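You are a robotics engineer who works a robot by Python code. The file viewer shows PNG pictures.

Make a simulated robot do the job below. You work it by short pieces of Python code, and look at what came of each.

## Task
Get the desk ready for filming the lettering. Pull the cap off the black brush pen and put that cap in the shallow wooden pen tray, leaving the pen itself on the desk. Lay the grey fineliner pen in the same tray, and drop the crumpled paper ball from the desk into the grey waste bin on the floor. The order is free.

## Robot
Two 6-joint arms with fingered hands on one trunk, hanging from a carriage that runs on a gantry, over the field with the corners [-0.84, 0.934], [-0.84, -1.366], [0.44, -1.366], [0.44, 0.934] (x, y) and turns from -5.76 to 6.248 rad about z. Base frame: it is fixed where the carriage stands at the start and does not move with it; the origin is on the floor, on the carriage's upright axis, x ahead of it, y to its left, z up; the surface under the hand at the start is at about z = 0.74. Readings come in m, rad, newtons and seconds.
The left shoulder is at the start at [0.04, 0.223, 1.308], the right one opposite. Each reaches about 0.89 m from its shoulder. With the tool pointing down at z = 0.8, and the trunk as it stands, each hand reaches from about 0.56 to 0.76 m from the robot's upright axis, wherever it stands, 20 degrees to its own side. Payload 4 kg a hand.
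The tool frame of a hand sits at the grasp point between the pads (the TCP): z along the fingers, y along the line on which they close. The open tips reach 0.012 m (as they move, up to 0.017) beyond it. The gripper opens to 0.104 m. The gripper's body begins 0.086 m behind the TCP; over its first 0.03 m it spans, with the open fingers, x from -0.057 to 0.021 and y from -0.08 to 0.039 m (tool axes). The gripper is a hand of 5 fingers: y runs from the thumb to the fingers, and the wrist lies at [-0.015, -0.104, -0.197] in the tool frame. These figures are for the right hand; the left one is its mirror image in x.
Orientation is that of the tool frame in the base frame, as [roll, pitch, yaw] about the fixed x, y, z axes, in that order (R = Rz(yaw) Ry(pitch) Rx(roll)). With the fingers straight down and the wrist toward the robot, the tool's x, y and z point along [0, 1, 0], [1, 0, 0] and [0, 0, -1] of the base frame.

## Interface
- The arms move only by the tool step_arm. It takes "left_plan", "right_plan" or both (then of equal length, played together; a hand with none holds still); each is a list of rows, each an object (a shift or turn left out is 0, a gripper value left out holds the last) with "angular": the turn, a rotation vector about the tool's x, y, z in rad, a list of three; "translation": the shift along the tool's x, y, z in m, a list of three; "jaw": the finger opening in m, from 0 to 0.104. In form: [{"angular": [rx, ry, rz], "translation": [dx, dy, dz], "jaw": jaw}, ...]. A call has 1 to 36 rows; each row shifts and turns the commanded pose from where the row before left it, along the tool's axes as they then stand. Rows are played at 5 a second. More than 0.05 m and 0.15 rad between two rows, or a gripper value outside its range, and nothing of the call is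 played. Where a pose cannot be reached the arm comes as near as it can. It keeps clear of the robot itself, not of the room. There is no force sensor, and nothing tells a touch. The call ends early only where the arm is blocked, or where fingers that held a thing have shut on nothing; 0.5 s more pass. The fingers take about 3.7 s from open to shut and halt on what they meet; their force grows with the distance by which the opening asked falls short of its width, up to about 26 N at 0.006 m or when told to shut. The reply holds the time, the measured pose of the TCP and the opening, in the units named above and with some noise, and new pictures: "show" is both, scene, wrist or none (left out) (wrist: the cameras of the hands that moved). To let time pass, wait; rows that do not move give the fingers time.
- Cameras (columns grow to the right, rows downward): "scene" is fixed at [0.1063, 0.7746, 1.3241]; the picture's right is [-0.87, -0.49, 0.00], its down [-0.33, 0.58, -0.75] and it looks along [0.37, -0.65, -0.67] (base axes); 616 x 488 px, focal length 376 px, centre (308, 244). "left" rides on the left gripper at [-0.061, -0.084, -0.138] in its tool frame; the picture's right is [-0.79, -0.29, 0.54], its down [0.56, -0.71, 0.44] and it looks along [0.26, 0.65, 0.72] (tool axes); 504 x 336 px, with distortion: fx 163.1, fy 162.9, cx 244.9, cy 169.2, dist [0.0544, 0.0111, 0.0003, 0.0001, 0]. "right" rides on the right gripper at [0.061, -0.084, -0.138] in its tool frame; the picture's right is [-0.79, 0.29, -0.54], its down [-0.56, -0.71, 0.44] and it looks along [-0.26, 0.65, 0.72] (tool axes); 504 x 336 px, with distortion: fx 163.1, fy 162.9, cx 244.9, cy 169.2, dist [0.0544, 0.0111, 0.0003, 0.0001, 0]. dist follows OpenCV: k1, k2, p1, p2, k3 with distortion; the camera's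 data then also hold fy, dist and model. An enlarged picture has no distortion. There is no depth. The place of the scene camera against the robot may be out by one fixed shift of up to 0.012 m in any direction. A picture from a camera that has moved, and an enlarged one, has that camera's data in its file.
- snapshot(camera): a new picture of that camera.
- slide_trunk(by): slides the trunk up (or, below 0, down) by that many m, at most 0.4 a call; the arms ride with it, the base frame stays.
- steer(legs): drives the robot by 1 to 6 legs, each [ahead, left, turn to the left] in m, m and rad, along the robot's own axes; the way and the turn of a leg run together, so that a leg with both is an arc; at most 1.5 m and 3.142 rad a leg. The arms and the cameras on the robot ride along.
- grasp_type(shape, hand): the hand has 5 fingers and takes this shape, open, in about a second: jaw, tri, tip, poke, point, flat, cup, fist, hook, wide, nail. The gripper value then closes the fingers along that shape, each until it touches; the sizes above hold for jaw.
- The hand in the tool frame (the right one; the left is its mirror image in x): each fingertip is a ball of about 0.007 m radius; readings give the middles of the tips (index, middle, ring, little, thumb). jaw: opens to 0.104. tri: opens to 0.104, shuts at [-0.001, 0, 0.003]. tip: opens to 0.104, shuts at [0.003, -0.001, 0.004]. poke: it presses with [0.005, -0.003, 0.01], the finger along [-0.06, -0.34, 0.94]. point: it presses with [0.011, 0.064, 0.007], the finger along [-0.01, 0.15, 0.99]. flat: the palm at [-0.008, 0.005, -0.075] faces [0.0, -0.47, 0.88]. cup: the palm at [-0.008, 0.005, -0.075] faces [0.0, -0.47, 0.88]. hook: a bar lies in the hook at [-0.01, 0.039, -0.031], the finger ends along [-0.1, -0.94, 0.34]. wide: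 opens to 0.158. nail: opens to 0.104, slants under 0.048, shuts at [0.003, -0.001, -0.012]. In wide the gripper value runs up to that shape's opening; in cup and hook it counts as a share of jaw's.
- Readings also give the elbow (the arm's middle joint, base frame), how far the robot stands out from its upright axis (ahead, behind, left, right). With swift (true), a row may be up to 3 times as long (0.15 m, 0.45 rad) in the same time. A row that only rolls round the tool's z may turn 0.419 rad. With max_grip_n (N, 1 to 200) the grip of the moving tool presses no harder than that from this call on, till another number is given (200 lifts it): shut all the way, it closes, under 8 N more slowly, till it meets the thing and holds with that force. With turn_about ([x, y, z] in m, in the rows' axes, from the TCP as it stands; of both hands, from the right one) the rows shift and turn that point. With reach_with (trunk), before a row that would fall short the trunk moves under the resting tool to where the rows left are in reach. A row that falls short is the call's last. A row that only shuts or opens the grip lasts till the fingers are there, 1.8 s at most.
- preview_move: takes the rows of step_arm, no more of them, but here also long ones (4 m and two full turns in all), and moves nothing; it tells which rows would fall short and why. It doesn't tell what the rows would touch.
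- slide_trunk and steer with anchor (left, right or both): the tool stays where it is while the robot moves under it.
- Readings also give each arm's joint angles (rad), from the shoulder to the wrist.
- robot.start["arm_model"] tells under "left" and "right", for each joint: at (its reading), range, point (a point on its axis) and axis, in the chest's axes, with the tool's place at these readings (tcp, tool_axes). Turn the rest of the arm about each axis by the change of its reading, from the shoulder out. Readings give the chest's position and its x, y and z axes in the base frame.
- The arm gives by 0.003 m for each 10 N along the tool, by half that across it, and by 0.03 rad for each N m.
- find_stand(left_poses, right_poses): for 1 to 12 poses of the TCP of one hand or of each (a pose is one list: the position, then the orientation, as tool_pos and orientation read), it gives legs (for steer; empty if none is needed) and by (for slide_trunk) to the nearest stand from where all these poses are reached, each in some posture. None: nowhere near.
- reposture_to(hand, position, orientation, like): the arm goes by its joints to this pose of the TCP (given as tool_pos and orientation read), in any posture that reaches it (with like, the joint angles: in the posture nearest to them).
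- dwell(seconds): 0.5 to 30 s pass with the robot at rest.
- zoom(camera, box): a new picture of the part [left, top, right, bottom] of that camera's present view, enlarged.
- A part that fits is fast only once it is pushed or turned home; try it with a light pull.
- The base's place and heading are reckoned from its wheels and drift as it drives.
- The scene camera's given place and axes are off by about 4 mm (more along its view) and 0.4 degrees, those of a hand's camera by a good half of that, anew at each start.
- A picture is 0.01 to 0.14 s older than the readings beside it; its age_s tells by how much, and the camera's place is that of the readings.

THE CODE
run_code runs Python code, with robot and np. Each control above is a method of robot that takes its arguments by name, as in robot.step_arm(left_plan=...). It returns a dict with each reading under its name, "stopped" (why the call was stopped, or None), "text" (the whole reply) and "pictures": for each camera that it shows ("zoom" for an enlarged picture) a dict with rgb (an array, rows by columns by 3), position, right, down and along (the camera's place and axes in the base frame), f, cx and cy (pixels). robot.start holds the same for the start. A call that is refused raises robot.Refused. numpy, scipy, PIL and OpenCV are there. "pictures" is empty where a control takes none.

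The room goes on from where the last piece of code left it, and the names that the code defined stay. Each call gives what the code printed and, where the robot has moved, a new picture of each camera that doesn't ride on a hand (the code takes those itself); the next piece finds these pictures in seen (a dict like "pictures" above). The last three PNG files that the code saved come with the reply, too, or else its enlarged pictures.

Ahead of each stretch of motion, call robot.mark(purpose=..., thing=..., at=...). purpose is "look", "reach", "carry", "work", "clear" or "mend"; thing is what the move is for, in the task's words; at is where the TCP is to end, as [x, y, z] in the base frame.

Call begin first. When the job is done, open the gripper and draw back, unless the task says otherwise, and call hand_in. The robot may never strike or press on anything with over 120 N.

Request:
begin()

```text
The code runs in /workdir/runs/start0.
time_s: 0.0
left_tool_pos: [0.5909, 0.1921, 0.9103]
left_orientation: [3.141, -0.001, 1.571]
left_width: 0.1035
left_shape: jaw
left_fingertips: [[-0.011, 0.0579, 0.0028], [0.0105, 0.0591, 0.0037], [0.0312, 0.0594, 0.0002], [0.0542, 0.0553, -0.0181], [0.0004, -0.059, 0.0025]]
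left_joint angles: [0.386, -0.216, 0.0, 1.613, -0.215, -1.351, -0.009]
left_elbow: [0.197, 0.1478, 1.0082]
right_tool_pos: [0.5493, -0.2934, 0.9369]
right_orientation: [3.142, 0.0, 1.573]
right_width: 0.1035
right_shape: jaw
right_fingertips: [[0.0109, 0.0585, 0.0024], [-0.0097, 0.0589, 0.0039], [-0.0305, 0.059, 0.0008], [-0.0547, 0.0555, -0.0179], [0.0005, -0.0586, 0.0014]]
right_joint angles: [0.295, 0.08, 0.0, 1.859, 0.077, -1.508, 0.023]
right_elbow: [0.1705, -0.2499, 0.9866]
trunk travel left (down, up): [-0.561, 0.239]
robot x, y, heading: [-0.0011, 0.0002, 0.002]
stands out: [0.668, 0.094, 0.289, 0.356]
chest position: [-0.0001, -0.0007, 1.3083]
chest axes: [[1.0, 0.0, 0.0], [0.0, 1.0, 0.0], [0.0, 0.0, 1.0]]
at 0 s; pictures: scene
```

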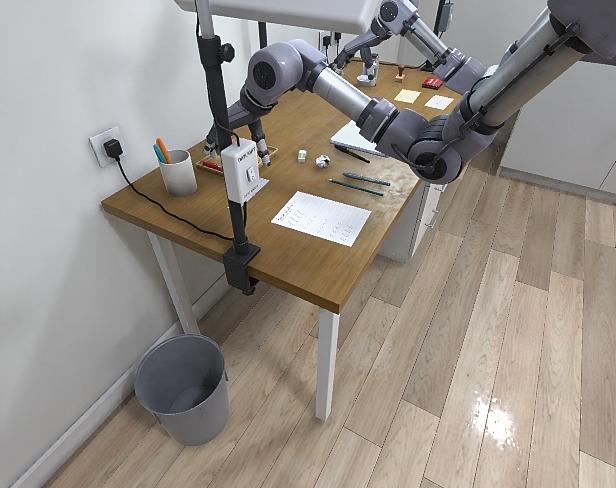

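```python
from PIL import Image
import json
print({k:(v if k not in('pictures','text') else None) for k,v in robot.start.items()})
def save(p,name):
    Image.fromarray(np.asarray(p['rgb']).astype(np.uint8)).save(name)
z=robot.zoom(camera='scene',box=[280,110,420,220])
print(z['text'])
p=z['pictures']['zoom']; print({k:v for k,v in p.items() if k!='rgb'}, p['rgb'].shape)
Z1=p
save(p,'z1.png')
L0=robot.snapshot(camera='left')['pictures']['left'];R0=robot.snapshot(camera='right')['pictures']['right']
print({k:v for k,v in L0.items() if k!='rgb'})
save(L0,'l0.png');save(R0,'r0.png')
```

```text
{'stopped': None, 'text': None, 'time_s': 0.0, 'left_tool_pos': [0.5909, 0.1921, 0.9103], 'left_orientation': [3.141, -0.001, 1.571], 'left_width': 0.1035, 'left_shape': 'jaw', 'left_fingertips': [[-0.011, 0.0579, 0.0028], [0.0105, 0.0591, 0.0037], [0.0312, 0.0594, 0.0002], [0.0542, 0.0553, -0.0181], [0.0004, -0.059, 0.0025]], 'left_joint angles': [0.386, -0.216, 0.0, 1.613, -0.215, -1.351, -0.009], 'left_elbow': [0.197, 0.1478, 1.0082], 'right_tool_pos': [0.5493, -0.2934, 0.9369], 'right_orientation': [3.142, 0.0, 1.573], 'right_width': 0.1035, 'right_shape': 'jaw', 'right_fingertips': [[0.0109, 0.0585, 0.0024], [-0.0097, 0.0589, 0.0039], [-0.0305, 0.059, 0.0008], [-0.0547, 0.0555, -0.0179], [0.0005, -0.0586, 0.0014]], 'right_joint angles': [0.295, 0.08, 0.0, 1.859, 0.077, -1.508, 0.023], 'right_elbow': [0.1705, -0.2499, 0.9866], 'trunk travel left (down, up)': [-0.561, 0.239], 'robot x, y, heading': [-0.0011, 0.0002, 0.002], 'stands out': [0.668, 0.094, 0.289, 0.356], 'chest position': [-0.0001, -0.0007, 1.3083], 'chest axes': [[1.0, 0.0, 0.0], [0.0, 1.0, 0.0], [0.0, 0.0, 1.0]], 'pictures': None, 'arm_model': {'left': {'at': [0.38607, -0.21642, 0.0, 1.61251, -0.21485, -1.35158, -0.00855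], 'range': [[-1.15192, 2.96706], [-0.40143, 2.56563], [0.0, 0.0], [0.03491, 2.51327], [-2.86234, 2.86234], [-2.00713, 2.00713], [-3.00197, 3.00197]], 'point': [[0.04, 0.1524, 0.0], [0.04, 0.223, 0.0], [0.078, 0.2008, -0.0934], [0.1946, 0.1491, -0.3], [0.2968, 0.1435, -0.2859], [0.4876, 0.2079, -0.1993], [0.5207, 0.2079, -0.2433]], 'axis': [[0.0, -1.0, 0.0], [0.9264, 0.0, 0.3765], [0.0, 0.0, 0.0], [-0.0809, -0.9767, 0.199], [-0.9103, -0.0089, -0.4138], [0.0075, -1.0, 0.0051], [-0.6019, -0.0005, 0.7986]], 'slides': [False, False, False, False, False, False, False], 'tcp': [0.592, 0.193, -0.3966], 'tool_axes': [[-0.0007, 1.0, 0.0001], [1.0, 0.0007, 0.0001], [0.0001, 0.0001, -1.0]]}, 'right': {'at': [0.29583, 0.08116, 0.0, 1.85825, 0.07627, -1.50744, 0.02286], 'range': [[-1.15192, 2.96706], [-0.40143, 2.56563], [0.0, 0.0], [0.03491, 2.51327], [-2.86234, 2.86234], [-2.00713, 2.00713], [-3.00197, 3.00197]], 'point': [[0.04, -0.1523, 0.0], [0.04, -0.223, 0.0], [0.07, -0.2313, -0.0984], [0.1689, -0.2509, -0.3193], [0.2681, -0.2509, -0.2901], [0.4446, -0.3087, -0.1738], [0.4777, -0.3087, -0.2177]], 'axis': [[0.0, -1.0, 0.0], [-0.9566, 0.0, -0.2915], [0.0, 0.0, 0.0], [-0.0236, -0.9967, 0.0775], [0.835, 0.023, 0.5498], [0.0184, -0.9997, 0.0139], [0.6018, 0.0, -0.7987]], 'slides': [False, False, False, False, False, False, False], 'tcp': [0.549, -0.2937, -0.371], 'tool_axes': [[-0.0001, 1.0, -0.0001], [1.0, 0.0001, -0.0001], [-0.0001, -0.0001, -1.0]]}}}
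4.40 times; it has an f, cx and cy of its own
{'position': array([0.1063, 0.7746, 1.3241]), 'right': array([-0.8705, -0.4921,  0.    ]), 'down': array([-0.328 ,  0.5803, -0.7455]), 'along': array([ 0.3668, -0.649 , -0.6665]), 'f': 1654.7, 'cx': 123.2, 'cy': 591.6, 'age_s': 0.044} (488, 616, 3)
{'position': array([0.5082, 0.1305, 1.0485]), 'right': array([-0.2875, -0.7883, -0.5439]), 'down': array([-0.7065,  0.5581, -0.4353]), 'along': array([ 0.6467,  0.2591, -0.7174]), 'f': 163.1, 'cx': 244.9, 'cy': 169.2, 'fy': 162.9, 'dist': array([0.0544, 0.0111, 0.0003, 0.0001, 0.    ]), 'model': 'radial', 'age_s': 0.046}
at 0 s; pictures: z1.png, l0.png, r0.png
```

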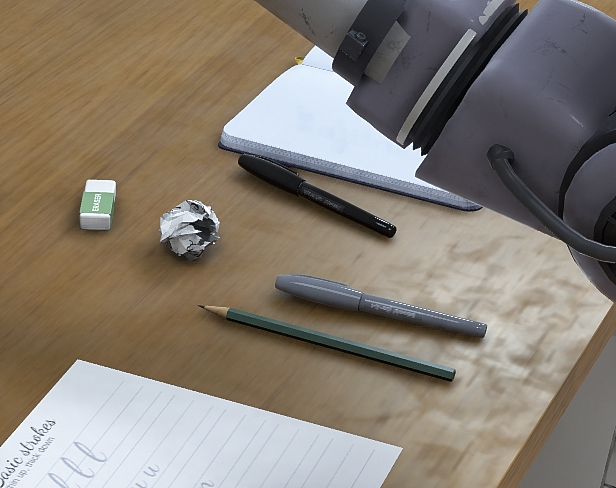

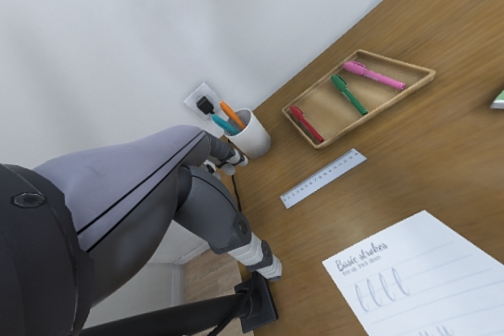

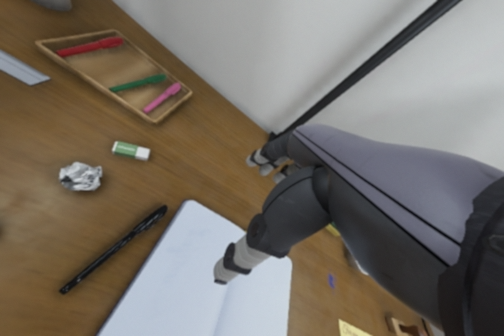

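```python
import cv2
S0=robot.start['pictures']['scene']
def ray(p,u,v):
    f=p['f'];fy=p.get('fy',f)
    if p.get('dist') is not None:
        K=np.array([[f,0,p['cx']],[0,fy,p['cy']],[0,0,1.]])
        x,y=cv2.undistortPoints(np.array([[[u,v]]],float),K,np.array(p['dist'],float)).ravel()
    else: x=(u-p['cx'])/f;y=(v-p['cy'])/fy
    d=x*np.array(p['right'])+y*np.array(p['down'])+np.array(p['along'])
    return np.array(p['position']),d/np.linalg.norm(d)
def onz(p,u,v,z):
    o,d=ray(p,u,v);return o+d*(z-o[2])/d[2]
def tri(*obs):
    A=np.zeros((3,3));b=np.zeros(3);rs=[]
    for p,u,v in obs:
        o,d=ray(p,u,v);M=np.eye(3)-np.outer(d,d);A+=M;b+=M@o;rs.append((o,M))
    x=np.linalg.solve(A,b)
    return x,[float(np.linalg.norm(M@(x-o))) for o,M in rs]
def proj(p,X):
    d=np.array(X)-p['position'];x=d@p['right']/(d@p['along']);y=d@p['down']/(d@p['along'])
    if p.get('dist') is not None:
        k1,k2,p1,p2,k3=p['dist'];r=x*x+y*y;s=1+k1*r+k2*r*r
        x,y=x*s+2*p1*x*y+p2*(r+2*x*x),y*s+p1*(r+2*y*y)+2*p2*x*y
    return np.array([p['cx']+p['f']*x,p['cy']+p.get('fy',p['f'])*y])
def zm(cam,box,name=None):
    p=robot.zoom(camera=cam,box=list(box))['pictures']['zoom']
    if name: save(p,name)
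    return p
np.set_printoptions(precision=4,suppress=True)
Z2=zm('scene',[320,130,384,180],'z2.png')
Z3=zm('right',[40,180,200,310],'z3.png')
Z4=zm('right',[20,10,220,210],'z4.png')
```

```text
at 0 s; pictures: z2.png, z3.png, z4.png
```

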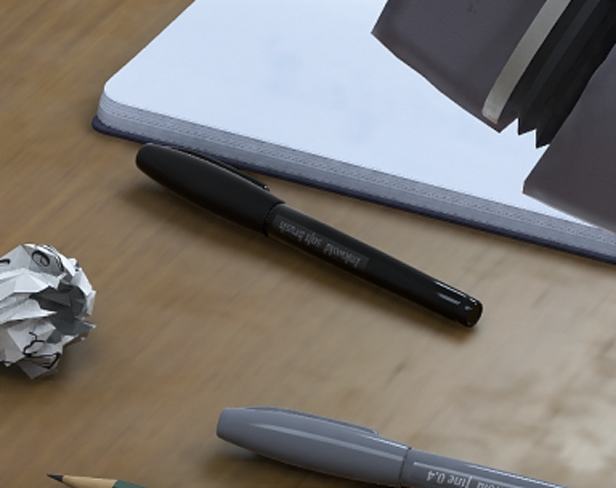

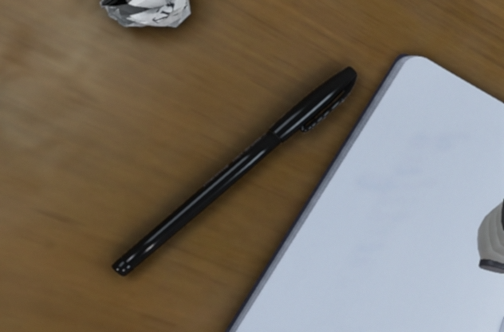

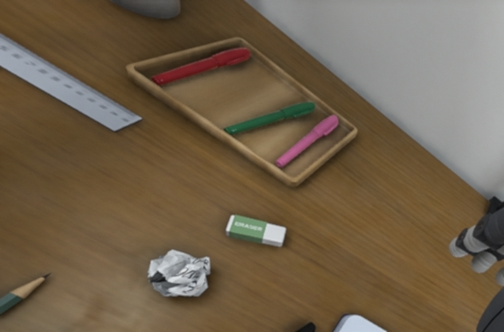

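```python
print('cap tip',tri((Z2,138,155),(Z3,352,71)))
print('pen end',tri((Z2,476,313),(Z3,118,270)))
print('joint',tri((Z2,274,217),(Z3,274,137)))
print('ball',tri((Z1,190,230),(Z4,180,273)))
print('pencil tip',tri((Z1,198,306),(Z4,50,274)))
print('eraser',tri((Z1,98,200),(Z4,256,227)))
print('nb corner',tri((Z2,104,90),(Z3,407,57)))
for z in (0.745,):
  print('grey', onz(Z1,276,283,z),onz(Z1,361,302,z),onz(Z1,486,331,z))
  print('pencil',onz(Z1,198,306,z),onz(Z1,454,375,z))
  print('black', onz(Z2,138,155,z),onz(Z2,274,217,z),onz(Z2,476,313,z))
  print('black', onz(Z3,352,71,z),onz(Z3,274,137,z),onz(Z3,118,270,z))
Z5=zm('left',[260,20,460,180],'z5.png')
Z6=zm('scene',[80,0,330,300],'z6.png')
Z7=zm('scene',[100,300,280,460],'z7.png')
```

```text
cap tip (array([ 0.5739, -0.2334,  0.754 ]), [0.004781050229554112, 0.004781050229553996])
pen end (array([ 0.4401, -0.1983,  0.7514]), [0.0025063214021743586, 0.002506321402174309])
joint (array([ 0.5178, -0.2184,  0.7539]), [0.00398275778664569, 0.003982757786645702])
ball (array([ 0.5538, -0.1144,  0.7609]), [0.0030644510496827997, 0.0030644510496829315])
pencil tip (array([ 0.5133, -0.051 ,  0.7482]), [0.0038185189092452467, 0.003818518909245069])
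eraser (array([ 0.6327, -0.1255,  0.7567]), [0.0027023790349708274, 0.002702379034970662])
nb corner (array([ 0.6001, -0.2598,  0.7592]), [0.005001592777364268, 0.005001592777364206])
grey [ 0.4879 -0.1066  0.745 ] [ 0.4294 -0.1127  0.745 ] [ 0.3463 -0.12    0.745 ]
pencil [ 0.5198 -0.056   0.745 ] [ 0.3462 -0.0635  0.745 ]
black [ 0.5869 -0.2505  0.745 ] [ 0.5284 -0.2337  0.745 ] [ 0.4461 -0.208   0.745 ]
black [ 0.572  -0.2347  0.745 ] [ 0.5153 -0.2193  0.745 ] [ 0.4372 -0.1984  0.745 ]
at 0 s; pictures: z5.png, z6.png, z7.png
```

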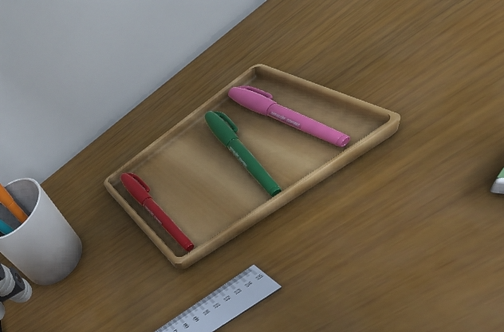

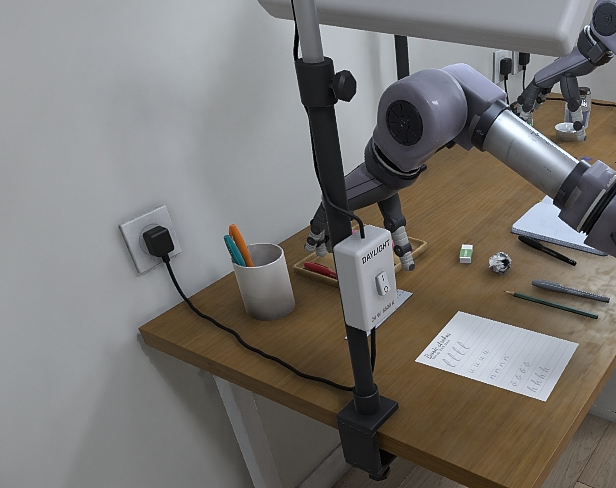

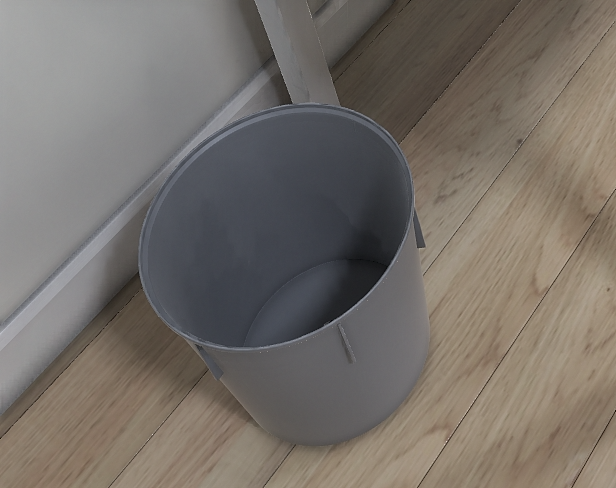

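```python
for n,a,b in [('far-y',(258,66),(356,131)),('near-y',(399,117),(294,181)),('near+y',(180,264),(128,68)),('far+y',(106,181),(238,39)),('ruler1',(254,265),(142,119)),('ruler2',(281,287),(114,131)),
  ('pink tip',(230,92),(338,119)),('pink end',(347,141),(278,164)),('green tip',(208,113),(314,106)),('green end',(276,192),(225,130)),('red tip',(123,175),(250,52)),('red end',(190,248),(154,79))]:
    print(n,tri((Z5,*a),(Z4,*b)))
Z8=zm('scene',[150,0,450,200],'z8.png')
Z9=zm('left',[0,150,330,336],'z9.png')
Z10=zm('right',[200,0,504,200],'z10.png')
```

```text
far-y (array([ 0.8682, -0.1149,  0.7541]), [0.0020077920993673663, 0.0020077920993674283])
near-y (array([ 0.7112, -0.1142,  0.7549]), [0.0013718013817132521, 0.0013718013817133217])
near+y (array([0.7084, 0.0792, 0.7569]), [0.0025064773296437407, 0.002506477329643713])
far+y (array([0.8639, 0.0782, 0.7589]), [0.0014283974550366805, 0.001428397455036645])
ruler1 (array([0.6732, 0.0342, 0.7443]), [0.0011398571577778706, 0.0011398571577778077])
ruler2 (array([0.6438, 0.0333, 0.7443]), [0.0007256437123789705, 0.000725643712378791])
pink tip (array([ 0.869 , -0.0823,  0.7494]), [0.0027890102962802995, 0.002789010296280304])
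pink end (array([ 0.7229, -0.0847,  0.7503]), [0.0013781243284284098, 0.0013781243284284796])
green tip (array([ 0.8557, -0.0484,  0.7535]), [0.0010874474790205217, 0.0010874474790205518])
green end (array([ 0.7183, -0.0198,  0.7522]), [0.0014743398984602997, 0.0014743398984602418])
red tip (array([0.8609, 0.0586, 0.7544]), [0.0026480830136786297, 0.0026480830136787043])
red end (array([0.7192, 0.0627, 0.7536]), [0.0022590535761399227, 0.002259053576140057])
at 0 s; pictures: z8.png, z9.png, z10.png
```

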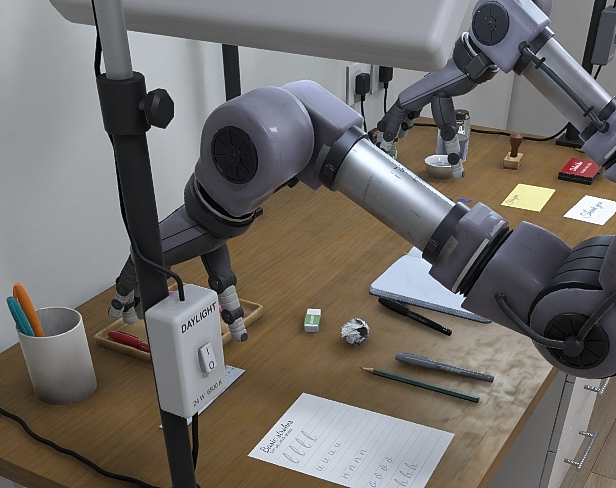

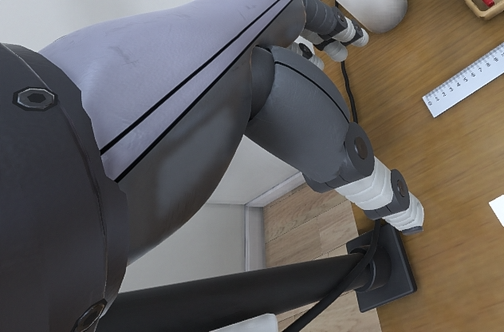

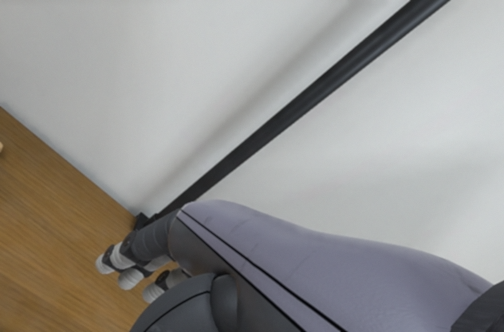

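```python
print('desk corners',onz(S0,340,305,.74),onz(S0,101,203,.74),onz(S0,420,182,.74))
print('lamp base',onz(Z6,366,408,.755), tri((Z6,366,408),(Z9,378,268)))
print('lamp pole top', [onz(Z6,305,0,z) for z in (1.15,1.2,1.25)])
print('cup',onz(Z6,271,306,.74))
for z in (0.22,0.25,0.28,0.3,0.32):
    pts=np.array([onz(Z7,u,v,z) for u,v in [(310,103),(414,195),(340,321),(250,351),(139,255),(200,143),(385,130),(170,330)]])
    A=np.c_[2*pts[:,:2],np.ones(len(pts))];s=np.linalg.lstsq(A,(pts[:,:2]**2).sum(1),rcond=None)[0]
    print(z,s[:2],np.sqrt(s[2]+s[0]**2+s[1]**2))
pts=np.array([onz(Z7,u,v,0) for u,v in [(260,425),(310,446),(370,432),(410,395),(429,345)]])
A=np.c_[2*pts[:,:2],np.ones(len(pts))];s=np.linalg.lstsq(A,(pts[:,:2]**2).sum(1),rcond=None)[0]
print(s[:2],np.sqrt(s[2]+s[0]**2+s[1]**2))
print('rig pole', onz(Z10,142,222,.75))
Z11=zm('scene',[160,0,400,100],'z11.png')
Z12=zm('scene',[316,0,616,200],'z12.png')
Z13=zm('scene',[326,158,396,208],'z13.png')
```

```text
desk corners [0.284  0.3319 0.74  ] [0.9863 0.334  0.74  ] [ 0.28  -0.183  0.74 ]
lamp base [0.5387 0.314  0.755 ] (array([0.533 , 0.312 , 0.7538]), [0.006051194837790656, 0.006051194837790578])
lamp pole top [array([ 0.8895, -0.0716,  1.15  ]), array([0.6646, 0.1715, 1.2   ]), array([0.4396, 0.4145, 1.25  ])]
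cup [0.8489 0.1747 0.74  ]
0.22 [0.769  0.4307] 0.14043624914061956
0.25 [0.751  0.4401] 0.13662039235752094
0.28 [0.7329 0.4494] 0.13280453557442548
0.3 [0.7209 0.4557] 0.1302606310523611
0.32 [0.7089 0.4619] 0.1277167265302933
[0.7255 0.4528] 0.10583918815243412
rig pole [ 0.9653 -0.4014  0.75  ]
at 0 s; pictures: z11.png, z12.png, z13.png
```

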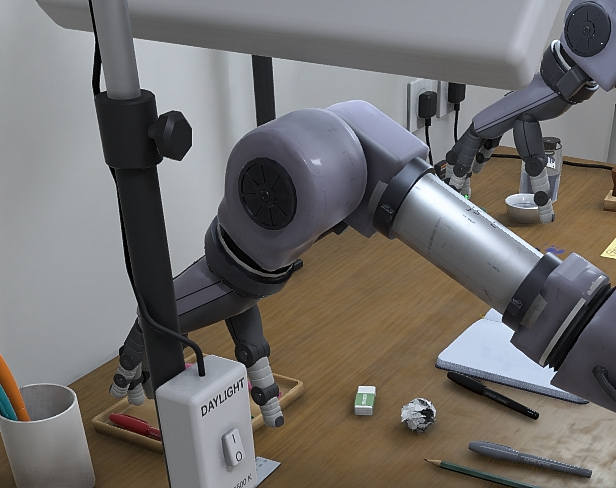

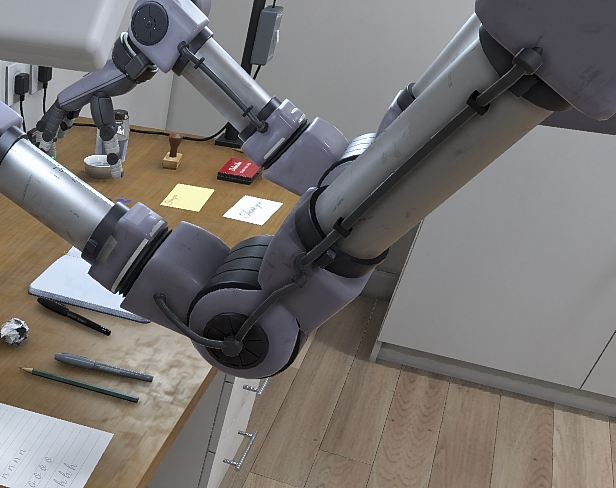

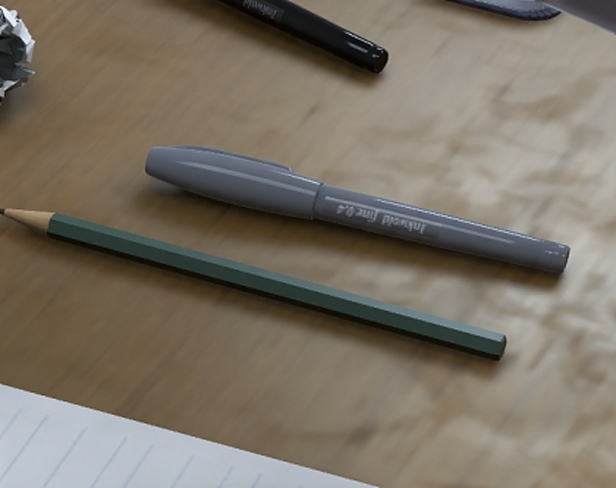

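```python
from scipy.spatial.transform import Rotation as Ro, Slerp
from scipy.optimize import least_squares
AM=robot.start['arm_model']
def fk(h,q):
    m=AM[h];R=np.eye(3);t=np.zeros(3);pts=[]
    for i in range(7):
        p=np.array(m['point'][i]);a=np.array(m['axis'][i]);pts.append(R@p+t)
        if np.linalg.norm(a)<.5: continue
        Ri=Ro.from_rotvec(a/np.linalg.norm(a)*(q[i]-m['at'][i])).as_matrix()
        t=R@(p-Ri@p)+t;R=R@Ri
    return R@np.array(m['tcp'])+t,R@np.array(m['tool_axes']).T,np.array(pts)
def Rz(a): return Ro.from_euler('z',a).as_matrix()
RD=np.array([[0,1,0],[1,0,0],[0,0,-1.]]).T
def ori(yaw,lean=0,pitch=0):
    return Rz(np.radians(yaw))@RD@Ro.from_euler('x',pitch,degrees=True).as_matrix()@Ro.from_euler('y',lean,degrees=True).as_matrix()
def ik(h,p,R,stand=(0,0,0,1.308),q0=None):
    m=AM[h];B=Rz(stand[2]);c=np.array([stand[0],stand[1],stand[3]])
    pl=B.T@(np.array(p)-c);Rl=B.T@R
    idx=[0,1,3,4,5,6];rg=np.array(m['range'])[idx]
    q0=np.array(m['at'] if q0 is None else q0)
    def f(x):
        q=np.zeros(7);q[idx]=x;a,b,_=fk(h,q)
        return np.r_[a-pl,0.2*Ro.from_matrix(b.T@Rl).as_rotvec()]
    s=least_squares(f,np.clip(q0[idx],rg[:,0]+1e-4,rg[:,1]-1e-4),bounds=(rg[:,0],rg[:,1]))
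    q=np.zeros(7);q[idx]=s.x
    return q,np.linalg.norm(s.fun),(fk(h,q)[2]@B.T+c)
for st in [(0,0,0,1.308),(0.1,-.1,0,1.308),(0.2,-0.05,0,1.308),(0.15,-0.05,0.3,1.308),(0.17,-0.12,0.4,1.308),(0.2,-0.15,0.3,1.308)]:
    print(st)
    for n,h,p,R in [('fine','right',(.415,-.103,.752),ori(95)),('fine tray','right',(.788,0,.757),ori(72)),('cap','right',(.54,-.225,.79),ori(75,15)),('cap tray','right',(.81,.027,.757),ori(75)),
      ('barrel','left',(.46,-.204,.752),ori(-105)),('barrel up','left',(.46,-.204,.80),ori(-105)),('ball','left',(.553,-.114,.76),ori(-90))]:
        q,e,pts=ik(h,p,R,st);print('  ',n,q.round(2),round(e,4),'elbow',pts[3].round(2),'wrist',pts[5].round(2))
print(ori(75,15))
o,d=ray(R0,455,0);print(o+d*(0.965-o[0])/d[0])
```

```text
(0, 0, 0, 1.308)
   fine [ 0.16 -0.17  0.    1.53  0.48 -1.72 -1.56] 0.0 elbow [ 0.12 -0.16  0.98] wrist [ 0.44 -0.21  0.95]
   fine tray [ 0.98 -0.25  0.    0.26  0.52 -0.65 -1.36] 0.1227 elbow [ 0.33 -0.14  1.15] wrist [ 0.61 -0.11  0.99]
   cap [ 0.67  0.13  0.    0.85  0.78 -1.63 -1.3 ] 0.0 elbow [ 0.28 -0.27  1.06] wrist [ 0.58 -0.34  0.98]
   cap tray [ 0.99 -0.28  0.    0.26  0.52 -0.63 -1.39] 0.1456 elbow [ 0.33 -0.13  1.15] wrist [ 0.61 -0.1   0.99]
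   barrel [ 0.92 -0.4   0.    0.03  0.85 -1.03 -1.96] 0.0839 elbow [0.31 0.09 1.14] wrist [0.51 0.   0.9 ]
   barrel up [ 0.99 -0.4   0.    0.03  0.87 -1.15 -1.89] 0.0899 elbow [0.32 0.09 1.16] wrist [0.54 0.   0.94]
   ball [ 0.94 -0.4   0.    0.17  0.53 -0.96 -1.53] 0.0189 elbow [0.31 0.09 1.14] wrist [0.56 0.02 0.95]
(0.1, -0.1, 0, 1.308)
   fine [-0.09 -0.4   0.    1.7   0.34 -1.71 -1.64] 0.0268 elbow [ 0.14 -0.19  0.99] wrist [ 0.45 -0.24  0.93]
   fine tray [ 0.93 -0.39  0.    0.24  0.4  -0.66 -1.22] 0.0737 elbow [ 0.41 -0.19  1.14] wrist [ 0.68 -0.12  0.97]
   cap [ 0.27 -0.07  0.    1.5   0.63 -1.77 -1.07] 0.0 elbow [ 0.26 -0.3   0.98] wrist [ 0.58 -0.34  0.98]
   cap tray [ 0.94 -0.4   0.    0.24  0.46 -0.64 -1.3 ] 0.0987 elbow [ 0.41 -0.19  1.15] wrist [ 0.68 -0.12  0.98]
   barrel [ 0.26 -0.4   0.    1.15  0.5  -1.62 -1.7 ] 0.0698 elbow [ 0.25 -0.01  1.01] wrist [ 0.55 -0.03  0.89]
   barrel up [ 0.24 -0.4   0.    1.33  0.56 -1.77 -1.62] 0.0834 elbow [ 0.24 -0.01  1.01] wrist [ 0.55 -0.02  0.93]
   ball [ 0.28 -0.4   0.    1.3   0.27 -1.54 -1.47] 0.003 elbow [ 0.26 -0.01  1.01] wrist [ 0.57 -0.01  0.96]
(0.2, -0.05, 0, 1.308)
   fine [-0.4  -0.4   0.    2.01  0.32 -1.75 -1.76] 0.016 elbow [ 0.14 -0.14  1.  ] wrist [ 0.44 -0.23  0.94]
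   fine tray [ 0.81 -0.35  0.    0.42  0.38 -0.95 -1.21] 0.0 elbow [ 0.5  -0.15  1.11] wrist [ 0.77 -0.1   0.95]
   cap [-0.03  0.08  0.    1.87  0.8  -1.8  -1.01] 0.0 elbow [ 0.26 -0.3   0.96] wrist [ 0.58 -0.34  0.98]
   cap tray [ 0.91 -0.38  0.    0.25  0.42 -0.83 -1.27] 0.0205 elbow [ 0.51 -0.15  1.14] wrist [ 0.77 -0.08  0.96]
   barrel [ 0.03 -0.4   0.    1.29  0.66 -1.63 -1.8 ] 0.1215 elbow [0.28 0.04 0.99] wrist [0.56 0.02 0.84]
   barrel up [-0.01 -0.4   0.    1.48  0.72 -1.78 -1.7 ] 0.137 elbow [0.27 0.04 0.99] wrist [0.57 0.04 0.88]
   ball [ 0.07 -0.4   0.    1.48  0.45 -1.61 -1.53] 0.0572 elbow [0.29 0.04 0.99] wrist [0.6  0.06 0.91]
(0.15, -0.05, 0.3, 1.308)
   fine [-0.44 -0.19  0.    2.11  0.47 -1.57 -1.42] 0.0 elbow [ 0.12 -0.23  0.99] wrist [ 0.44 -0.21  0.95]
   fine tray [ 0.67 -0.07  0.    0.78  0.51 -1.08 -1.09] 0.0 elbow [ 0.47 -0.16  1.06] wrist [ 0.77 -0.1   0.95]
   cap [-0.23  0.54  0.    1.94  1.16 -1.38 -0.77] 0.0 elbow [ 0.27 -0.43  1.01] wrist [ 0.58 -0.34  0.98]
   cap tray [ 0.93 -0.09  0.    0.28  0.6  -0.88 -1.25] 0.0061 elbow [ 0.53 -0.14  1.13] wrist [ 0.79 -0.08  0.96]
   barrel [ 0.67 -0.4   0.    0.03  0.96 -1.26 -2.32] 0.1554 elbow [0.37 0.11 1.08] wrist [0.53 0.07 0.8 ]
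   barrel up [ 0.74 -0.4   0.    0.03  0.98 -1.38 -2.24] 0.174 elbow [0.39 0.12 1.09] wrist [0.56 0.07 0.82]
   ball [ 0.85 -0.4   0.    0.03  0.82 -1.18 -1.97] 0.0962 elbow [0.41 0.12 1.12] wrist [0.61 0.1  0.87]
(0.17, -0.12, 0.4, 1.308)
   fine [-0.48 -0.4   0.    2.09  0.3  -1.5  -1.48] 0.0025 elbow [ 0.13 -0.23  1.01] wrist [ 0.44 -0.21  0.95]
   fine tray [ 0.58 -0.11  0.    0.91  0.42 -1.07 -0.94] 0.0 elbow [ 0.48 -0.19  1.04] wrist [ 0.77 -0.1   0.95]
   cap [-0.33  0.42  0.    2.07  1.   -1.35 -0.66] 0.0 elbow [ 0.28 -0.47  1.  ] wrist [ 0.58 -0.34  0.98]
   cap tray [ 0.8  -0.11  0.    0.51  0.49 -0.93 -1.07] 0.0 elbow [ 0.52 -0.17  1.09] wrist [ 0.8  -0.08  0.95]
   barrel [ 0.68 -0.4   0.    0.03  0.82 -1.35 -2.29] 0.1423 elbow [0.38 0.06 1.08] wrist [0.54 0.04 0.81]
   barrel up [ 0.16 -0.4   0.    1.14  0.76 -1.85 -1.97] 0.1665 elbow [0.25 0.01 1.  ] wrist [0.52 0.08 0.84]
   ball [ 0.45 -0.4   0.    0.81  0.59 -1.58 -1.81] 0.0913 elbow [0.32 0.04 1.04] wrist [0.6  0.1  0.88]
(0.2, -0.15, 0.3, 1.308)
   fine [-0.46 -0.4   0.    2.01  0.42 -1.55 -1.56] 0.0376 elbow [ 0.16 -0.26  1.01] wrist [ 0.46 -0.25  0.92]
   fine tray [ 0.61 -0.27  0.    0.81  0.3  -1.01 -0.95] 0.0 elbow [ 0.48 -0.2   1.05] wrist [ 0.77 -0.1   0.95]
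   cap [-0.25  0.11  0.    2.07  0.76 -1.58 -0.78] 0.0 elbow [ 0.26 -0.4   0.97] wrist [ 0.58 -0.34  0.98]
   cap tray [ 0.92 -0.26  0.    0.25  0.44 -0.77 -1.09] 0.0031 elbow [ 0.55 -0.18  1.13] wrist [ 0.79 -0.08  0.96]
   barrel [ 0.   -0.4   0.    1.34  0.59 -1.8  -1.98] 0.1181 elbow [ 0.24 -0.04  0.99] wrist [0.52 0.03 0.85]
   barrel up [-0.04 -0.4   0.    1.54  0.67 -1.95 -1.88] 0.1329 elbow [ 0.23 -0.05  0.99] wrist [0.51 0.05 0.89]
   ball [ 0.16 -0.4   0.    1.35  0.45 -1.73 -1.72] 0.0585 elbow [ 0.29 -0.03  1.  ] wrist [0.58 0.06 0.91]
[[-0.933   0.2588 -0.25  ]
 [ 0.25    0.9659  0.067 ]
 [ 0.2588  0.     -0.9659]]
[ 0.965  -0.4307  1.1605]
at 0 s; pictures: none, as the robot has not moved
```

```python
def marg(h,q):
    rg=np.array(AM[h]['range']);m=np.minimum(q-rg[:,0],rg[:,1]-q);m[2]=9;m[3]=min(m[3],q[3]-0.35);return m.min()
poses=[('fineL','left',(.415,-.103,.752),ori(-85)),('fine trayL','left',(.788,0,.757),ori(-105)),('fine trayL2','left',(.788,0.015,.757),ori(-90)),('capL','left',(.54,-.225,.79),ori(-105,-10)),('cap trayL','left',(.81,.027,.757),ori(-90)),
      ('barrelR','right',(.46,-.204,.752),ori(75)),('barrel upR','right',(.46,-.204,.79),ori(75)),('ballL','left',(.553,-.114,.76),ori(-70)),
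      ('fineR','right',(.415,-.103,.752),ori(95)),('fine trayR','right',(.788,0,.757),ori(72)),('capR','right',(.54,-.225,.79),ori(75,10)),('cap trayR','right',(.79,.027,.757),ori(75)),
      ('barrelL','left',(.46,-.204,.752),ori(-105)),('barrel upL','left',(.46,-.204,.79),ori(-105))]
import time
t=time.time()
for st in [(0.2,-0.2,0,1.308),(0.15,-0.2,-0.2,1.308),(0.18,-0.15,-0.25,1.308),(0.2,-0.3,0.3,1.308),(0.24,-0.32,0.5,1.308),(0.22,-0.2,0,1.33)]:
    print(st)
    for n,h,p,R in poses:
        q,e,pts=ik(h,p,R,st);print('  ',n,q.round(2),round(e,4),'m',round(marg(h,q),2),'elbow',pts[3].round(2),'wrist',pts[5].round(2))
print(time.time()-t)
```

```text
p trayL [ 0.9   0.28  0.    0.33  0.83 -1.28 -1.83] 0.024 m -0.02 elbow [0.53 0.05 1.13] wrist [0.79 0.12 0.97]
   barrelR [-0.1  -0.4   0.    1.63  0.48 -1.59 -1.54] 0.064 m 0.0 elbow [ 0.17 -0.29  0.99] wrist [ 0.46 -0.39  0.9 ]
   barrel upR [-0.11 -0.4   0.    1.75  0.52 -1.71 -1.48] 0.0743 m 0.0 elbow [ 0.17 -0.29  0.99] wrist [ 0.46 -0.4   0.93]
   ballL [-0.14 -0.05  0.    1.89  0.5  -1.41 -1.03] 0.0 m 0.35 elbow [ 0.21 -0.    0.96] wrist [ 0.53 -0.01  0.96]
   fineR [-0.05 -0.4   0.    1.37  0.66 -1.66 -1.83] 0.1229 m 0.0 elbow [ 0.19 -0.3   0.99] wrist [ 0.46 -0.35  0.84]
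   fine trayR [ 0.9  -0.4   0.    0.11  1.19 -0.75 -1.96] 0.1695 m -0.24 elbow [ 0.43 -0.35  1.13] wrist [ 0.65 -0.29  0.91]
   capR [ 0.23 -0.4   0.    1.39  0.42 -1.72 -1.28] 0.0394 m 0.0 elbow [ 0.27 -0.31  1.01] wrist [ 0.58 -0.39  0.95]
   cap trayR [ 0.89 -0.4   0.    0.11  1.25 -0.77 -2.04] 0.1904 m -0.24 elbow [ 0.43 -0.35  1.13] wrist [ 0.65 -0.28  0.9 ]
   barrelL [-0.16 -0.39  0.    1.84  0.26 -1.73 -1.65] 0.0 m 0.01 elbow [ 0.19 -0.11  0.99] wrist [ 0.5  -0.11  0.95]
   barrel upL [-0.15 -0.4   0.    1.94  0.28 -1.85 -1.61] 0.0073 m 0.0 elbow [ 0.19 -0.12  0.99] wrist [ 0.51 -0.1   0.98]
(0.18, -0.15, -0.25, 1.308)
   fineL [-0.54 -0.33  0.    2.14  0.36 -1.48 -1.44] 0.0 m 0.07 elbow [ 0.11 -0.02  1.01] wrist [0.42 0.   0.95]
   fine trayL [ 0.77  0.21  0.    0.57  0.79 -1.51 -1.86] 0.0 m 0.22 elbow [0.54 0.06 1.09] wrist [0.83 0.1  0.95]
   fine trayL2 [ 0.58  0.26  0.    0.89  0.86 -1.45 -1.55] 0.0 m 0.54 elbow [0.5  0.09 1.05] wrist [0.8  0.12 0.95]
   capL [ 0.12 -0.4   0.    1.61  0.3  -1.85 -1.38] 0.0076 m 0.0 elbow [ 0.31 -0.09  1.  ] wrist [ 0.62 -0.13  0.98]
   cap trayL [ 0.74  0.27  0.    0.6   0.86 -1.39 -1.67] 0.0 m 0.25 elbow [0.53 0.08 1.08] wrist [0.83 0.13 0.95]
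   barrelR [-0.18 -0.4   0.    1.77  0.41 -1.66 -1.6 ] 0.045 m 0.0 elbow [ 0.17 -0.24  0.99] wrist [ 0.45 -0.37  0.92]
   barrel upR [-0.18 -0.4   0.    1.88  0.46 -1.77 -1.54] 0.0547 m 0.0 elbow [ 0.17 -0.24  0.99] wrist [ 0.45 -0.38  0.95]
   ballL [-0.22 -0.21  0.    1.95  0.35 -1.39 -1.06] 0.0 m 0.19 elbow [ 0.21 -0.    0.97] wrist [ 0.53 -0.01  0.96]
   fineR [-0.18 -0.4   0.    1.58  0.59 -1.76 -1.87] 0.1053 m 0.0 elbow [ 0.17 -0.24  0.99] wrist [ 0.45 -0.33  0.86]
   fine trayR [ 0.9  -0.4   0.    0.1   1.12 -0.8  -1.93] 0.1443 m -0.25 elbow [ 0.46 -0.31  1.13] wrist [ 0.67 -0.27  0.9 ]
   capR [ 0.14 -0.4   0.    1.54  0.36 -1.81 -1.34] 0.0254 m 0.0 elbow [ 0.27 -0.26  1.  ] wrist [ 0.57 -0.37  0.96]
   cap trayR [ 0.89 -0.4   0.    0.1   1.18 -0.82 -2.02] 0.1647 m -0.25 elbow [ 0.45 -0.31  1.13] wrist [ 0.67 -0.26  0.9 ]
   barrelL [-0.2  -0.4   0.    1.83  0.35 -1.69 -1.62] 0.0258 m 0.0 elbow [ 0.21 -0.07  0.99] wrist [ 0.52 -0.08  0.93]
   barrel upL [-0.2  -0.4   0.    1.94  0.39 -1.81 -1.57] 0.0351 m 0.0 elbow [ 0.21 -0.07  0.99] wrist [ 0.53 -0.07  0.96]
(0.2, -0.3, 0.3, 1.308)
   fineL [-0.24 -0.2   0.    1.96  0.45 -1.85 -1.72] 0.0 m 0.15 elbow [ 0.14 -0.15  0.97] wrist [0.42 0.   0.95]
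   fine trayL [ 0.98 -0.13  0.    0.27  0.48 -1.32 -2.14] 0.0708 m -0.08 elbow [ 0.47 -0.03  1.14] wrist [0.74 0.07 0.99]
   fine trayL2 [ 0.97 -0.09  0.    0.28  0.57 -1.24 -1.96] 0.0594 m -0.07 elbow [ 0.47 -0.02  1.14] wrist [0.73 0.09 0.98]
   capL [ 0.3  -0.4   0.    1.25  0.36 -2.01 -1.74] 0.0465 m 0.0 elbow [ 0.33 -0.17  1.01] wrist [ 0.63 -0.08  0.95]
   cap trayL [ 0.98 -0.08  0.    0.28  0.57 -1.2  -1.96] 0.0746 m -0.07 elbow [ 0.47 -0.01  1.14] wrist [0.73 0.09 0.99]
   barrelR [-0.37 -0.4   0.    1.9   0.46 -1.34 -1.28] 0.0592 m 0.0 elbow [ 0.18 -0.4   1.  ] wrist [ 0.49 -0.38  0.91]
   barrel upR [-0.37 -0.4   0.    2.02  0.48 -1.46 -1.23] 0.0693 m 0.0 elbow [ 0.18 -0.4   1.  ] wrist [ 0.49 -0.39  0.94]
   ballL [ 0.05 -0.28  0.    1.66  0.37 -1.67 -1.47] 0.0 m 0.12 elbow [ 0.25 -0.15  0.98] wrist [ 0.53 -0.01  0.96]
   fineR [-0.19 -0.4   0.    1.59  0.66 -1.45 -1.55] 0.1107 m 0.0 elbow [ 0.23 -0.38  0.99] wrist [ 0.52 -0.32  0.85]
   fine trayR [ 0.92 -0.4   0.    0.2   0.39 -0.57 -0.97] 0.0434 m -0.15 elbow [ 0.52 -0.29  1.14] wrist [ 0.74 -0.15  0.96]
   capR [-0.12 -0.4   0.    1.88  0.3  -1.58 -1.01] 0.015 m 0.0 elbow [ 0.26 -0.38  0.99] wrist [ 0.57 -0.35  0.97]
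   cap trayR [ 0.92 -0.4   0.    0.2   0.5  -0.57 -1.09] 0.0629 m -0.15 elbow [ 0.52 -0.29  1.14] wrist [ 0.74 -0.15  0.96]
   barrelL [-0.06 -0.4   0.    1.65  0.29 -1.96 -2.01] 0.0319 m 0.0 elbow [ 0.22 -0.2   0.99] wrist [ 0.5  -0.06  0.93]
   barrel upL [-0.08 -0.4   0.    1.77  0.34 -2.01 -1.96] 0.0442 m 0.0 elbow [ 0.22 -0.2   0.99] wrist [ 0.49 -0.05  0.95]
(0.24, -0.32, 0.5, 1.308)
   fineL [-0.2  -0.29  0.    1.9   0.32 -1.96 -1.92] 0.0 m 0.05 elbow [ 0.18 -0.21  0.98] wrist [0.42 0.   0.95]
   fine trayL [ 0.98 -0.27  0.    0.25  0.39 -1.31 -2.19] 0.0787 m -0.1 elbow [ 0.47 -0.05  1.15] wrist [0.73 0.06 0.99]
   fine trayL2 [ 0.97 -0.23  0.    0.27  0.47 -1.24 -2.01] 0.068 m -0.08 elbow [ 0.46 -0.03  1.14] wrist [0.72 0.08 0.99]
   capL [ 0.34 -0.4   0.    1.08  0.41 -2.01 -1.88] 0.0828 m 0.0 elbow [ 0.35 -0.16  1.02] wrist [ 0.62 -0.04  0.91]
   cap trayL [ 0.98 -0.23  0.    0.27  0.47 -1.2  -2.01] 0.0834 m -0.08 elbow [ 0.47 -0.03  1.15] wrist [0.72 0.09 0.99]
   barrelR [-0.52 -0.4   0.    2.    0.47 -1.21 -1.2 ] 0.0604 m 0.0 elbow [ 0.2  -0.44  1.02] wrist [ 0.5  -0.37  0.91]
   barrel upR [-0.53 -0.4   0.    2.12  0.49 -1.33 -1.15] 0.0704 m 0.0 elbow [ 0.2  -0.44  1.02] wrist [ 0.5  -0.38  0.94]
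   ballL [ 0.06 -0.4   0.    1.6   0.25 -1.74 -1.64] 0.0 m 0.0 elbow [ 0.28 -0.2   0.99] wrist [ 0.53 -0.01  0.96]
   fineR [-0.3  -0.4   0.    1.7   0.65 -1.36 -1.45] 0.1071 m 0.0 elbow [ 0.26 -0.41  1.  ] wrist [ 0.53 -0.3   0.86]
   fine trayR [ 0.78 -0.35  0.    0.44  0.14 -0.7  -0.66] 0.0 m 0.06 elbow [ 0.55 -0.27  1.1 ] wrist [ 0.77 -0.1   0.95]
   capR [-0.31 -0.4   0.    2.06  0.27 -1.49 -0.92] 0.0107 m 0.0 elbow [ 0.26 -0.41  1.  ] wrist [ 0.57 -0.35  0.97]
   cap trayR [ 0.9  -0.36  0.    0.21  0.21 -0.57 -0.72] 0.0131 m -0.14 elbow [ 0.56 -0.26  1.13] wrist [ 0.76 -0.09  0.96]
   barrelL [-0.07 -0.4   0.    1.6   0.3  -2.01 -2.16] 0.0541 m 0.0 elbow [ 0.24 -0.22  0.99] wrist [ 0.49 -0.04  0.91]
   barrel upL [-0.12 -0.4   0.    1.74  0.36 -2.01 -2.14] 0.0712 m 0.0 elbow [ 0.22 -0.23  0.99] wrist [ 0.47 -0.03  0.93]
(0.22, -0.2, 0, 1.33)
   fineL [-0.52 -0.31  0.    2.06  0.37 -1.57 -1.65] 0.0 m 0.09 elbow [ 0.12 -0.08  1.03] wrist [0.42 0.   0.95]
   fine trayL [ 0.9   0.03  0.    0.3   0.63 -1.38 -2.03] 0.0156 m -0.05 elbow [0.55 0.03 1.14] wrist [0.81 0.09 0.96]
   fine trayL2 [ 0.88  0.07  0.    0.31  0.72 -1.31 -1.86] 0.0022 m -0.04 elbow [0.54 0.05 1.13] wrist [0.8  0.12 0.96]
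   capL [ 0.11 -0.4   0.    1.47  0.37 -1.89 -1.58] 0.0394 m 0.0 elbow [ 0.33 -0.11  1.02] wrist [ 0.64 -0.09  0.95]
   cap trayL [ 0.89  0.08  0.    0.31  0.72 -1.27 -1.87] 0.016 m -0.04 elbow [0.55 0.05 1.14] wrist [0.8  0.13 0.96]
   barrelR [-0.4  -0.4   0.    1.89  0.42 -1.45 -1.53] 0.0384 m 0.0 elbow [ 0.16 -0.29  1.03] wrist [ 0.46 -0.36  0.92]
   barrel upR [-0.41 -0.4   0.    2.01  0.45 -1.57 -1.48] 0.0485 m 0.0 elbow [ 0.16 -0.29  1.03] wrist [ 0.46 -0.37  0.95]
   ballL [-0.2  -0.3   0.    1.85  0.33 -1.47 -1.32] 0.0 m 0.1 elbow [ 0.22 -0.08  1.  ] wrist [ 0.53 -0.01  0.96]
   fineR [-0.33 -0.4   0.    1.66  0.6  -1.57 -1.81] 0.0967 m 0.0 elbow [ 0.19 -0.29  1.02] wrist [ 0.47 -0.32  0.87]
   fine trayR [ 0.89 -0.4   0.    0.12  0.85 -0.67 -1.57] 0.078 m -0.23 elbow [ 0.53 -0.29  1.15] wrist [ 0.74 -0.2   0.93]
   capR [-0.11 -0.4   0.    1.8   0.31 -1.69 -1.26] 0.0107 m 0.0 elbow [ 0.26 -0.29  1.01] wrist [ 0.57 -0.35  0.97]
   cap trayR [ 0.88 -0.4   0.    0.12  0.93 -0.68 -1.68] 0.0975 m -0.23 elbow [ 0.52 -0.29  1.15] wrist [ 0.73 -0.2   0.93]
   barrelL [-0.23 -0.4   0.    1.74  0.37 -1.75 -1.85] 0.0394 m 0.0 elbow [ 0.22 -0.11  1.01] wrist [ 0.52 -0.06  0.92]
   barrel upL [-0.24 -0.4   0.    1.86  0.42 -1.87 -1.79] 0.0496 m 0.0 elbow [ 0.21 -0.11  1.02] wrist [ 0.52 -0.04  0.95]
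1.4866573810577393
at 0 s; pictures: none, as the robot has not moved
```

```python
print(ori(75,0,-40), ori(75,0,-40)@np.array([-.015,-.104,-.197]))
poses=[('fineL','left',(.42,-.103,.745),ori(-85)),('fineLup','left',(.44,-.09,.83),ori(-85)),('fine trayL','left',(.792,0,.75),ori(-100)),('fine trayLup','left',(.78,0,.80),ori(-100)),
      ('ballL','left',(.553,-.114,.76),ori(-80)),('capR','right',(.54,-.225,.79),ori(75,15,-40)),('capR2','right',(.60,-.24,.79),ori(75,15,-40)),
      ('barrelL','left',(.46,-.204,.745),ori(-105)),('barrel upL','left',(.46,-.204,.80),ori(-105))]
res=[]
for x in (0.16,0.19,0.22):
  for y in (-0.2,-0.23,-0.26):
    for hd in (0,-0.15,-0.3,-0.45):
      for zz in (1.308,):
        ms=[]
        for n,h,p,R in poses:
            q,e,pts=ik(h,p,R,(x,y,hd,zz));ms.append(marg(h,q)-10*e)
        res.append((min(ms),x,y,hd,zz,np.round(ms,2)))
res.sort(key=lambda r:-r[0])
for r in res[:10]:print(r)
def diam(p,a,b,X):
    o,d1=ray(p,*a);o,d2=ray(p,*b);return np.linalg.norm(d1-d2)*np.linalg.norm(np.array(X)-o)
def crop(p,box,name,s=3):
    im=Image.fromarray(np.asarray(p['rgb']).astype(np.uint8)).crop(box);im.resize((im.width*s,im.height*s),Image.BICUBIC).save(name)
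Z14=zm('right',[110,195,185,250],'z14.png')
Z15=zm('right',[50,245,125,300],'z15.png')
```

```text
[[-0.9659  0.1983  0.1664]
 [ 0.2588  0.7399  0.6209]
 [ 0.      0.6428 -0.766 ]] [-0.0389 -0.2032  0.0841]
(np.float64(0.05247955488816733), 0.19, -0.23, -0.3, 1.308, array([0.31, 0.05, 0.37, 0.35, 0.47, 0.06, 0.11, 0.13, 0.07]))
(np.float64(0.016056179812752484), 0.19, -0.2, -0.45, 1.308, array([0.28, 0.02, 0.52, 0.49, 0.41, 0.02, 0.06, 0.16, 0.1 ]))
(np.float64(0.001419575918201889), 0.19, -0.26, -0.3, 1.308, array([0.31, 0.06, 0.24, 0.35, 0.47, 0.  , 0.06, 0.25, 0.18]))
(np.float64(-0.009682412268158084), 0.22, -0.23, -0.3, 1.308, array([ 0.28,  0.01,  0.44,  0.36,  0.41,  0.06,  0.1 ,  0.08, -0.01]))
(np.float64(-0.0239464985984084), 0.22, -0.26, -0.15, 1.308, array([ 0.31,  0.06,  0.25,  0.28,  0.49,  0.1 ,  0.16,  0.07, -0.02]))
(np.float64(-0.027613958613130214), 0.22, -0.26, -0.3, 1.308, array([ 0.28,  0.02,  0.44,  0.36,  0.41, -0.03,  0.04,  0.2 ,  0.14]))
(np.float64(-0.04073672142645908), 0.22, -0.2, -0.45, 1.308, array([ 0.26, -0.04,  0.55,  0.54,  0.36,  0.02,  0.05,  0.09,  0.  ]))
(np.float64(-0.0716734550535317), 0.16, -0.2, -0.3, 1.308, array([ 0.36,  0.11, -0.07,  0.38,  0.49,  0.13,  0.17,  0.09,  0.02]))
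(np.float64(-0.07244498712866855), 0.16, -0.2, -0.45, 1.308, array([ 0.31,  0.05,  0.41,  0.45,  0.47,  0.03, -0.07,  0.23,  0.18]))
(np.float64(-0.0758463446775954), 0.19, -0.2, -0.3, 1.308, array([ 0.32,  0.06,  0.44,  0.35,  0.46,  0.13,  0.17,  0.03, -0.08]))
at 0 s; pictures: z14.png, z15.png
```

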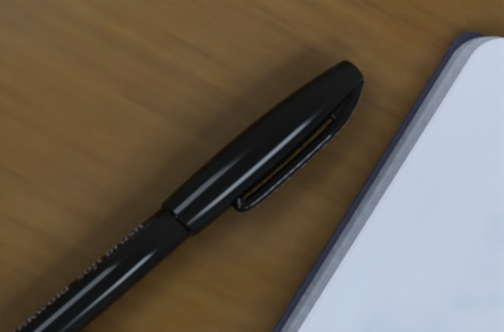

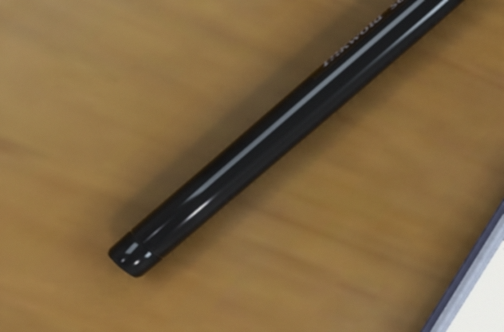

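```python
from PIL import ImageDraw
def ortho(p,x0,x1,y0,y1,z,res=0.0003,grid=0.02,name=None,shift=(0,0,0)):
    xs=np.arange(x0,x1,res);ys=np.arange(y1,y0,-res)
    X,Y=np.meshgrid(xs,ys);D=np.stack([X,Y,np.full_like(X,z)],-1)-(p['position']+np.array(shift))
    w=D@p['along'];x=D@p['right']/w;y=D@p['down']/w
    if p.get('dist') is not None:
        k1,k2,p1,p2,k3=p['dist'];r=x*x+y*y;s=1+k1*r+k2*r*r
        x,y=x*s+2*p1*x*y+p2*(r+2*x*x),y*s+p1*(r+2*y*y)+2*p2*x*y
    u=p['cx']+p['f']*x;v=p['cy']+p.get('fy',p['f'])*y
    u[w<=0]=-10
    im=Image.fromarray(cv2.remap(np.asarray(p['rgb']).astype(np.uint8),u.astype(np.float32),v.astype(np.float32),cv2.INTER_CUBIC))
    d=ImageDraw.Draw(im,'RGBA')
    for gx in np.arange(np.ceil(x0/grid)*grid,x1,grid):
        c=(gx-x0)/res;d.line([(c,0),(c,im.height)],fill=(0,255,255,70));d.text((c+2,2),'%.2f'%gx,fill=(255,255,0,255))
    for gy in np.arange(np.ceil(y0/grid)*grid,y1,grid):
        r=(y1-gy)/res;d.line([(0,r),(im.width,r)],fill=(0,255,255,70));d.text((2,r+2),'%.2f'%gy,fill=(255,255,0,255))
    if name: im.save(name)
    return im
print('cap',diam(Z14,(238,133),(274,170),(.54,-.226,.748)),'cap mouth',diam(Z14,(163,205),(193,236),(.516,-.22,.748)),'barrel',diam(Z15,(290,93),(323,128),(.48,-.21,.748)),diam(Z15,(180,187),(209,220),(.455,-.2,.748)))
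ortho(Z3,.42,.64,-.29,-.16,.748,name='o1.png')
ortho(Z4,.50,.90,-.16,.10,.75,res=.0005,name='o2.png')
ortho(Z1,.30,.66,-.28,-.02,.748,res=.0005,name='o3.png')
```

```text
cap 0.014414218528755452 cap mouth 0.011340657696331718 barrel 0.010939625062252939 0.009355903055855859
at 0 s; pictures: o1.png, o2.png, o3.png
```

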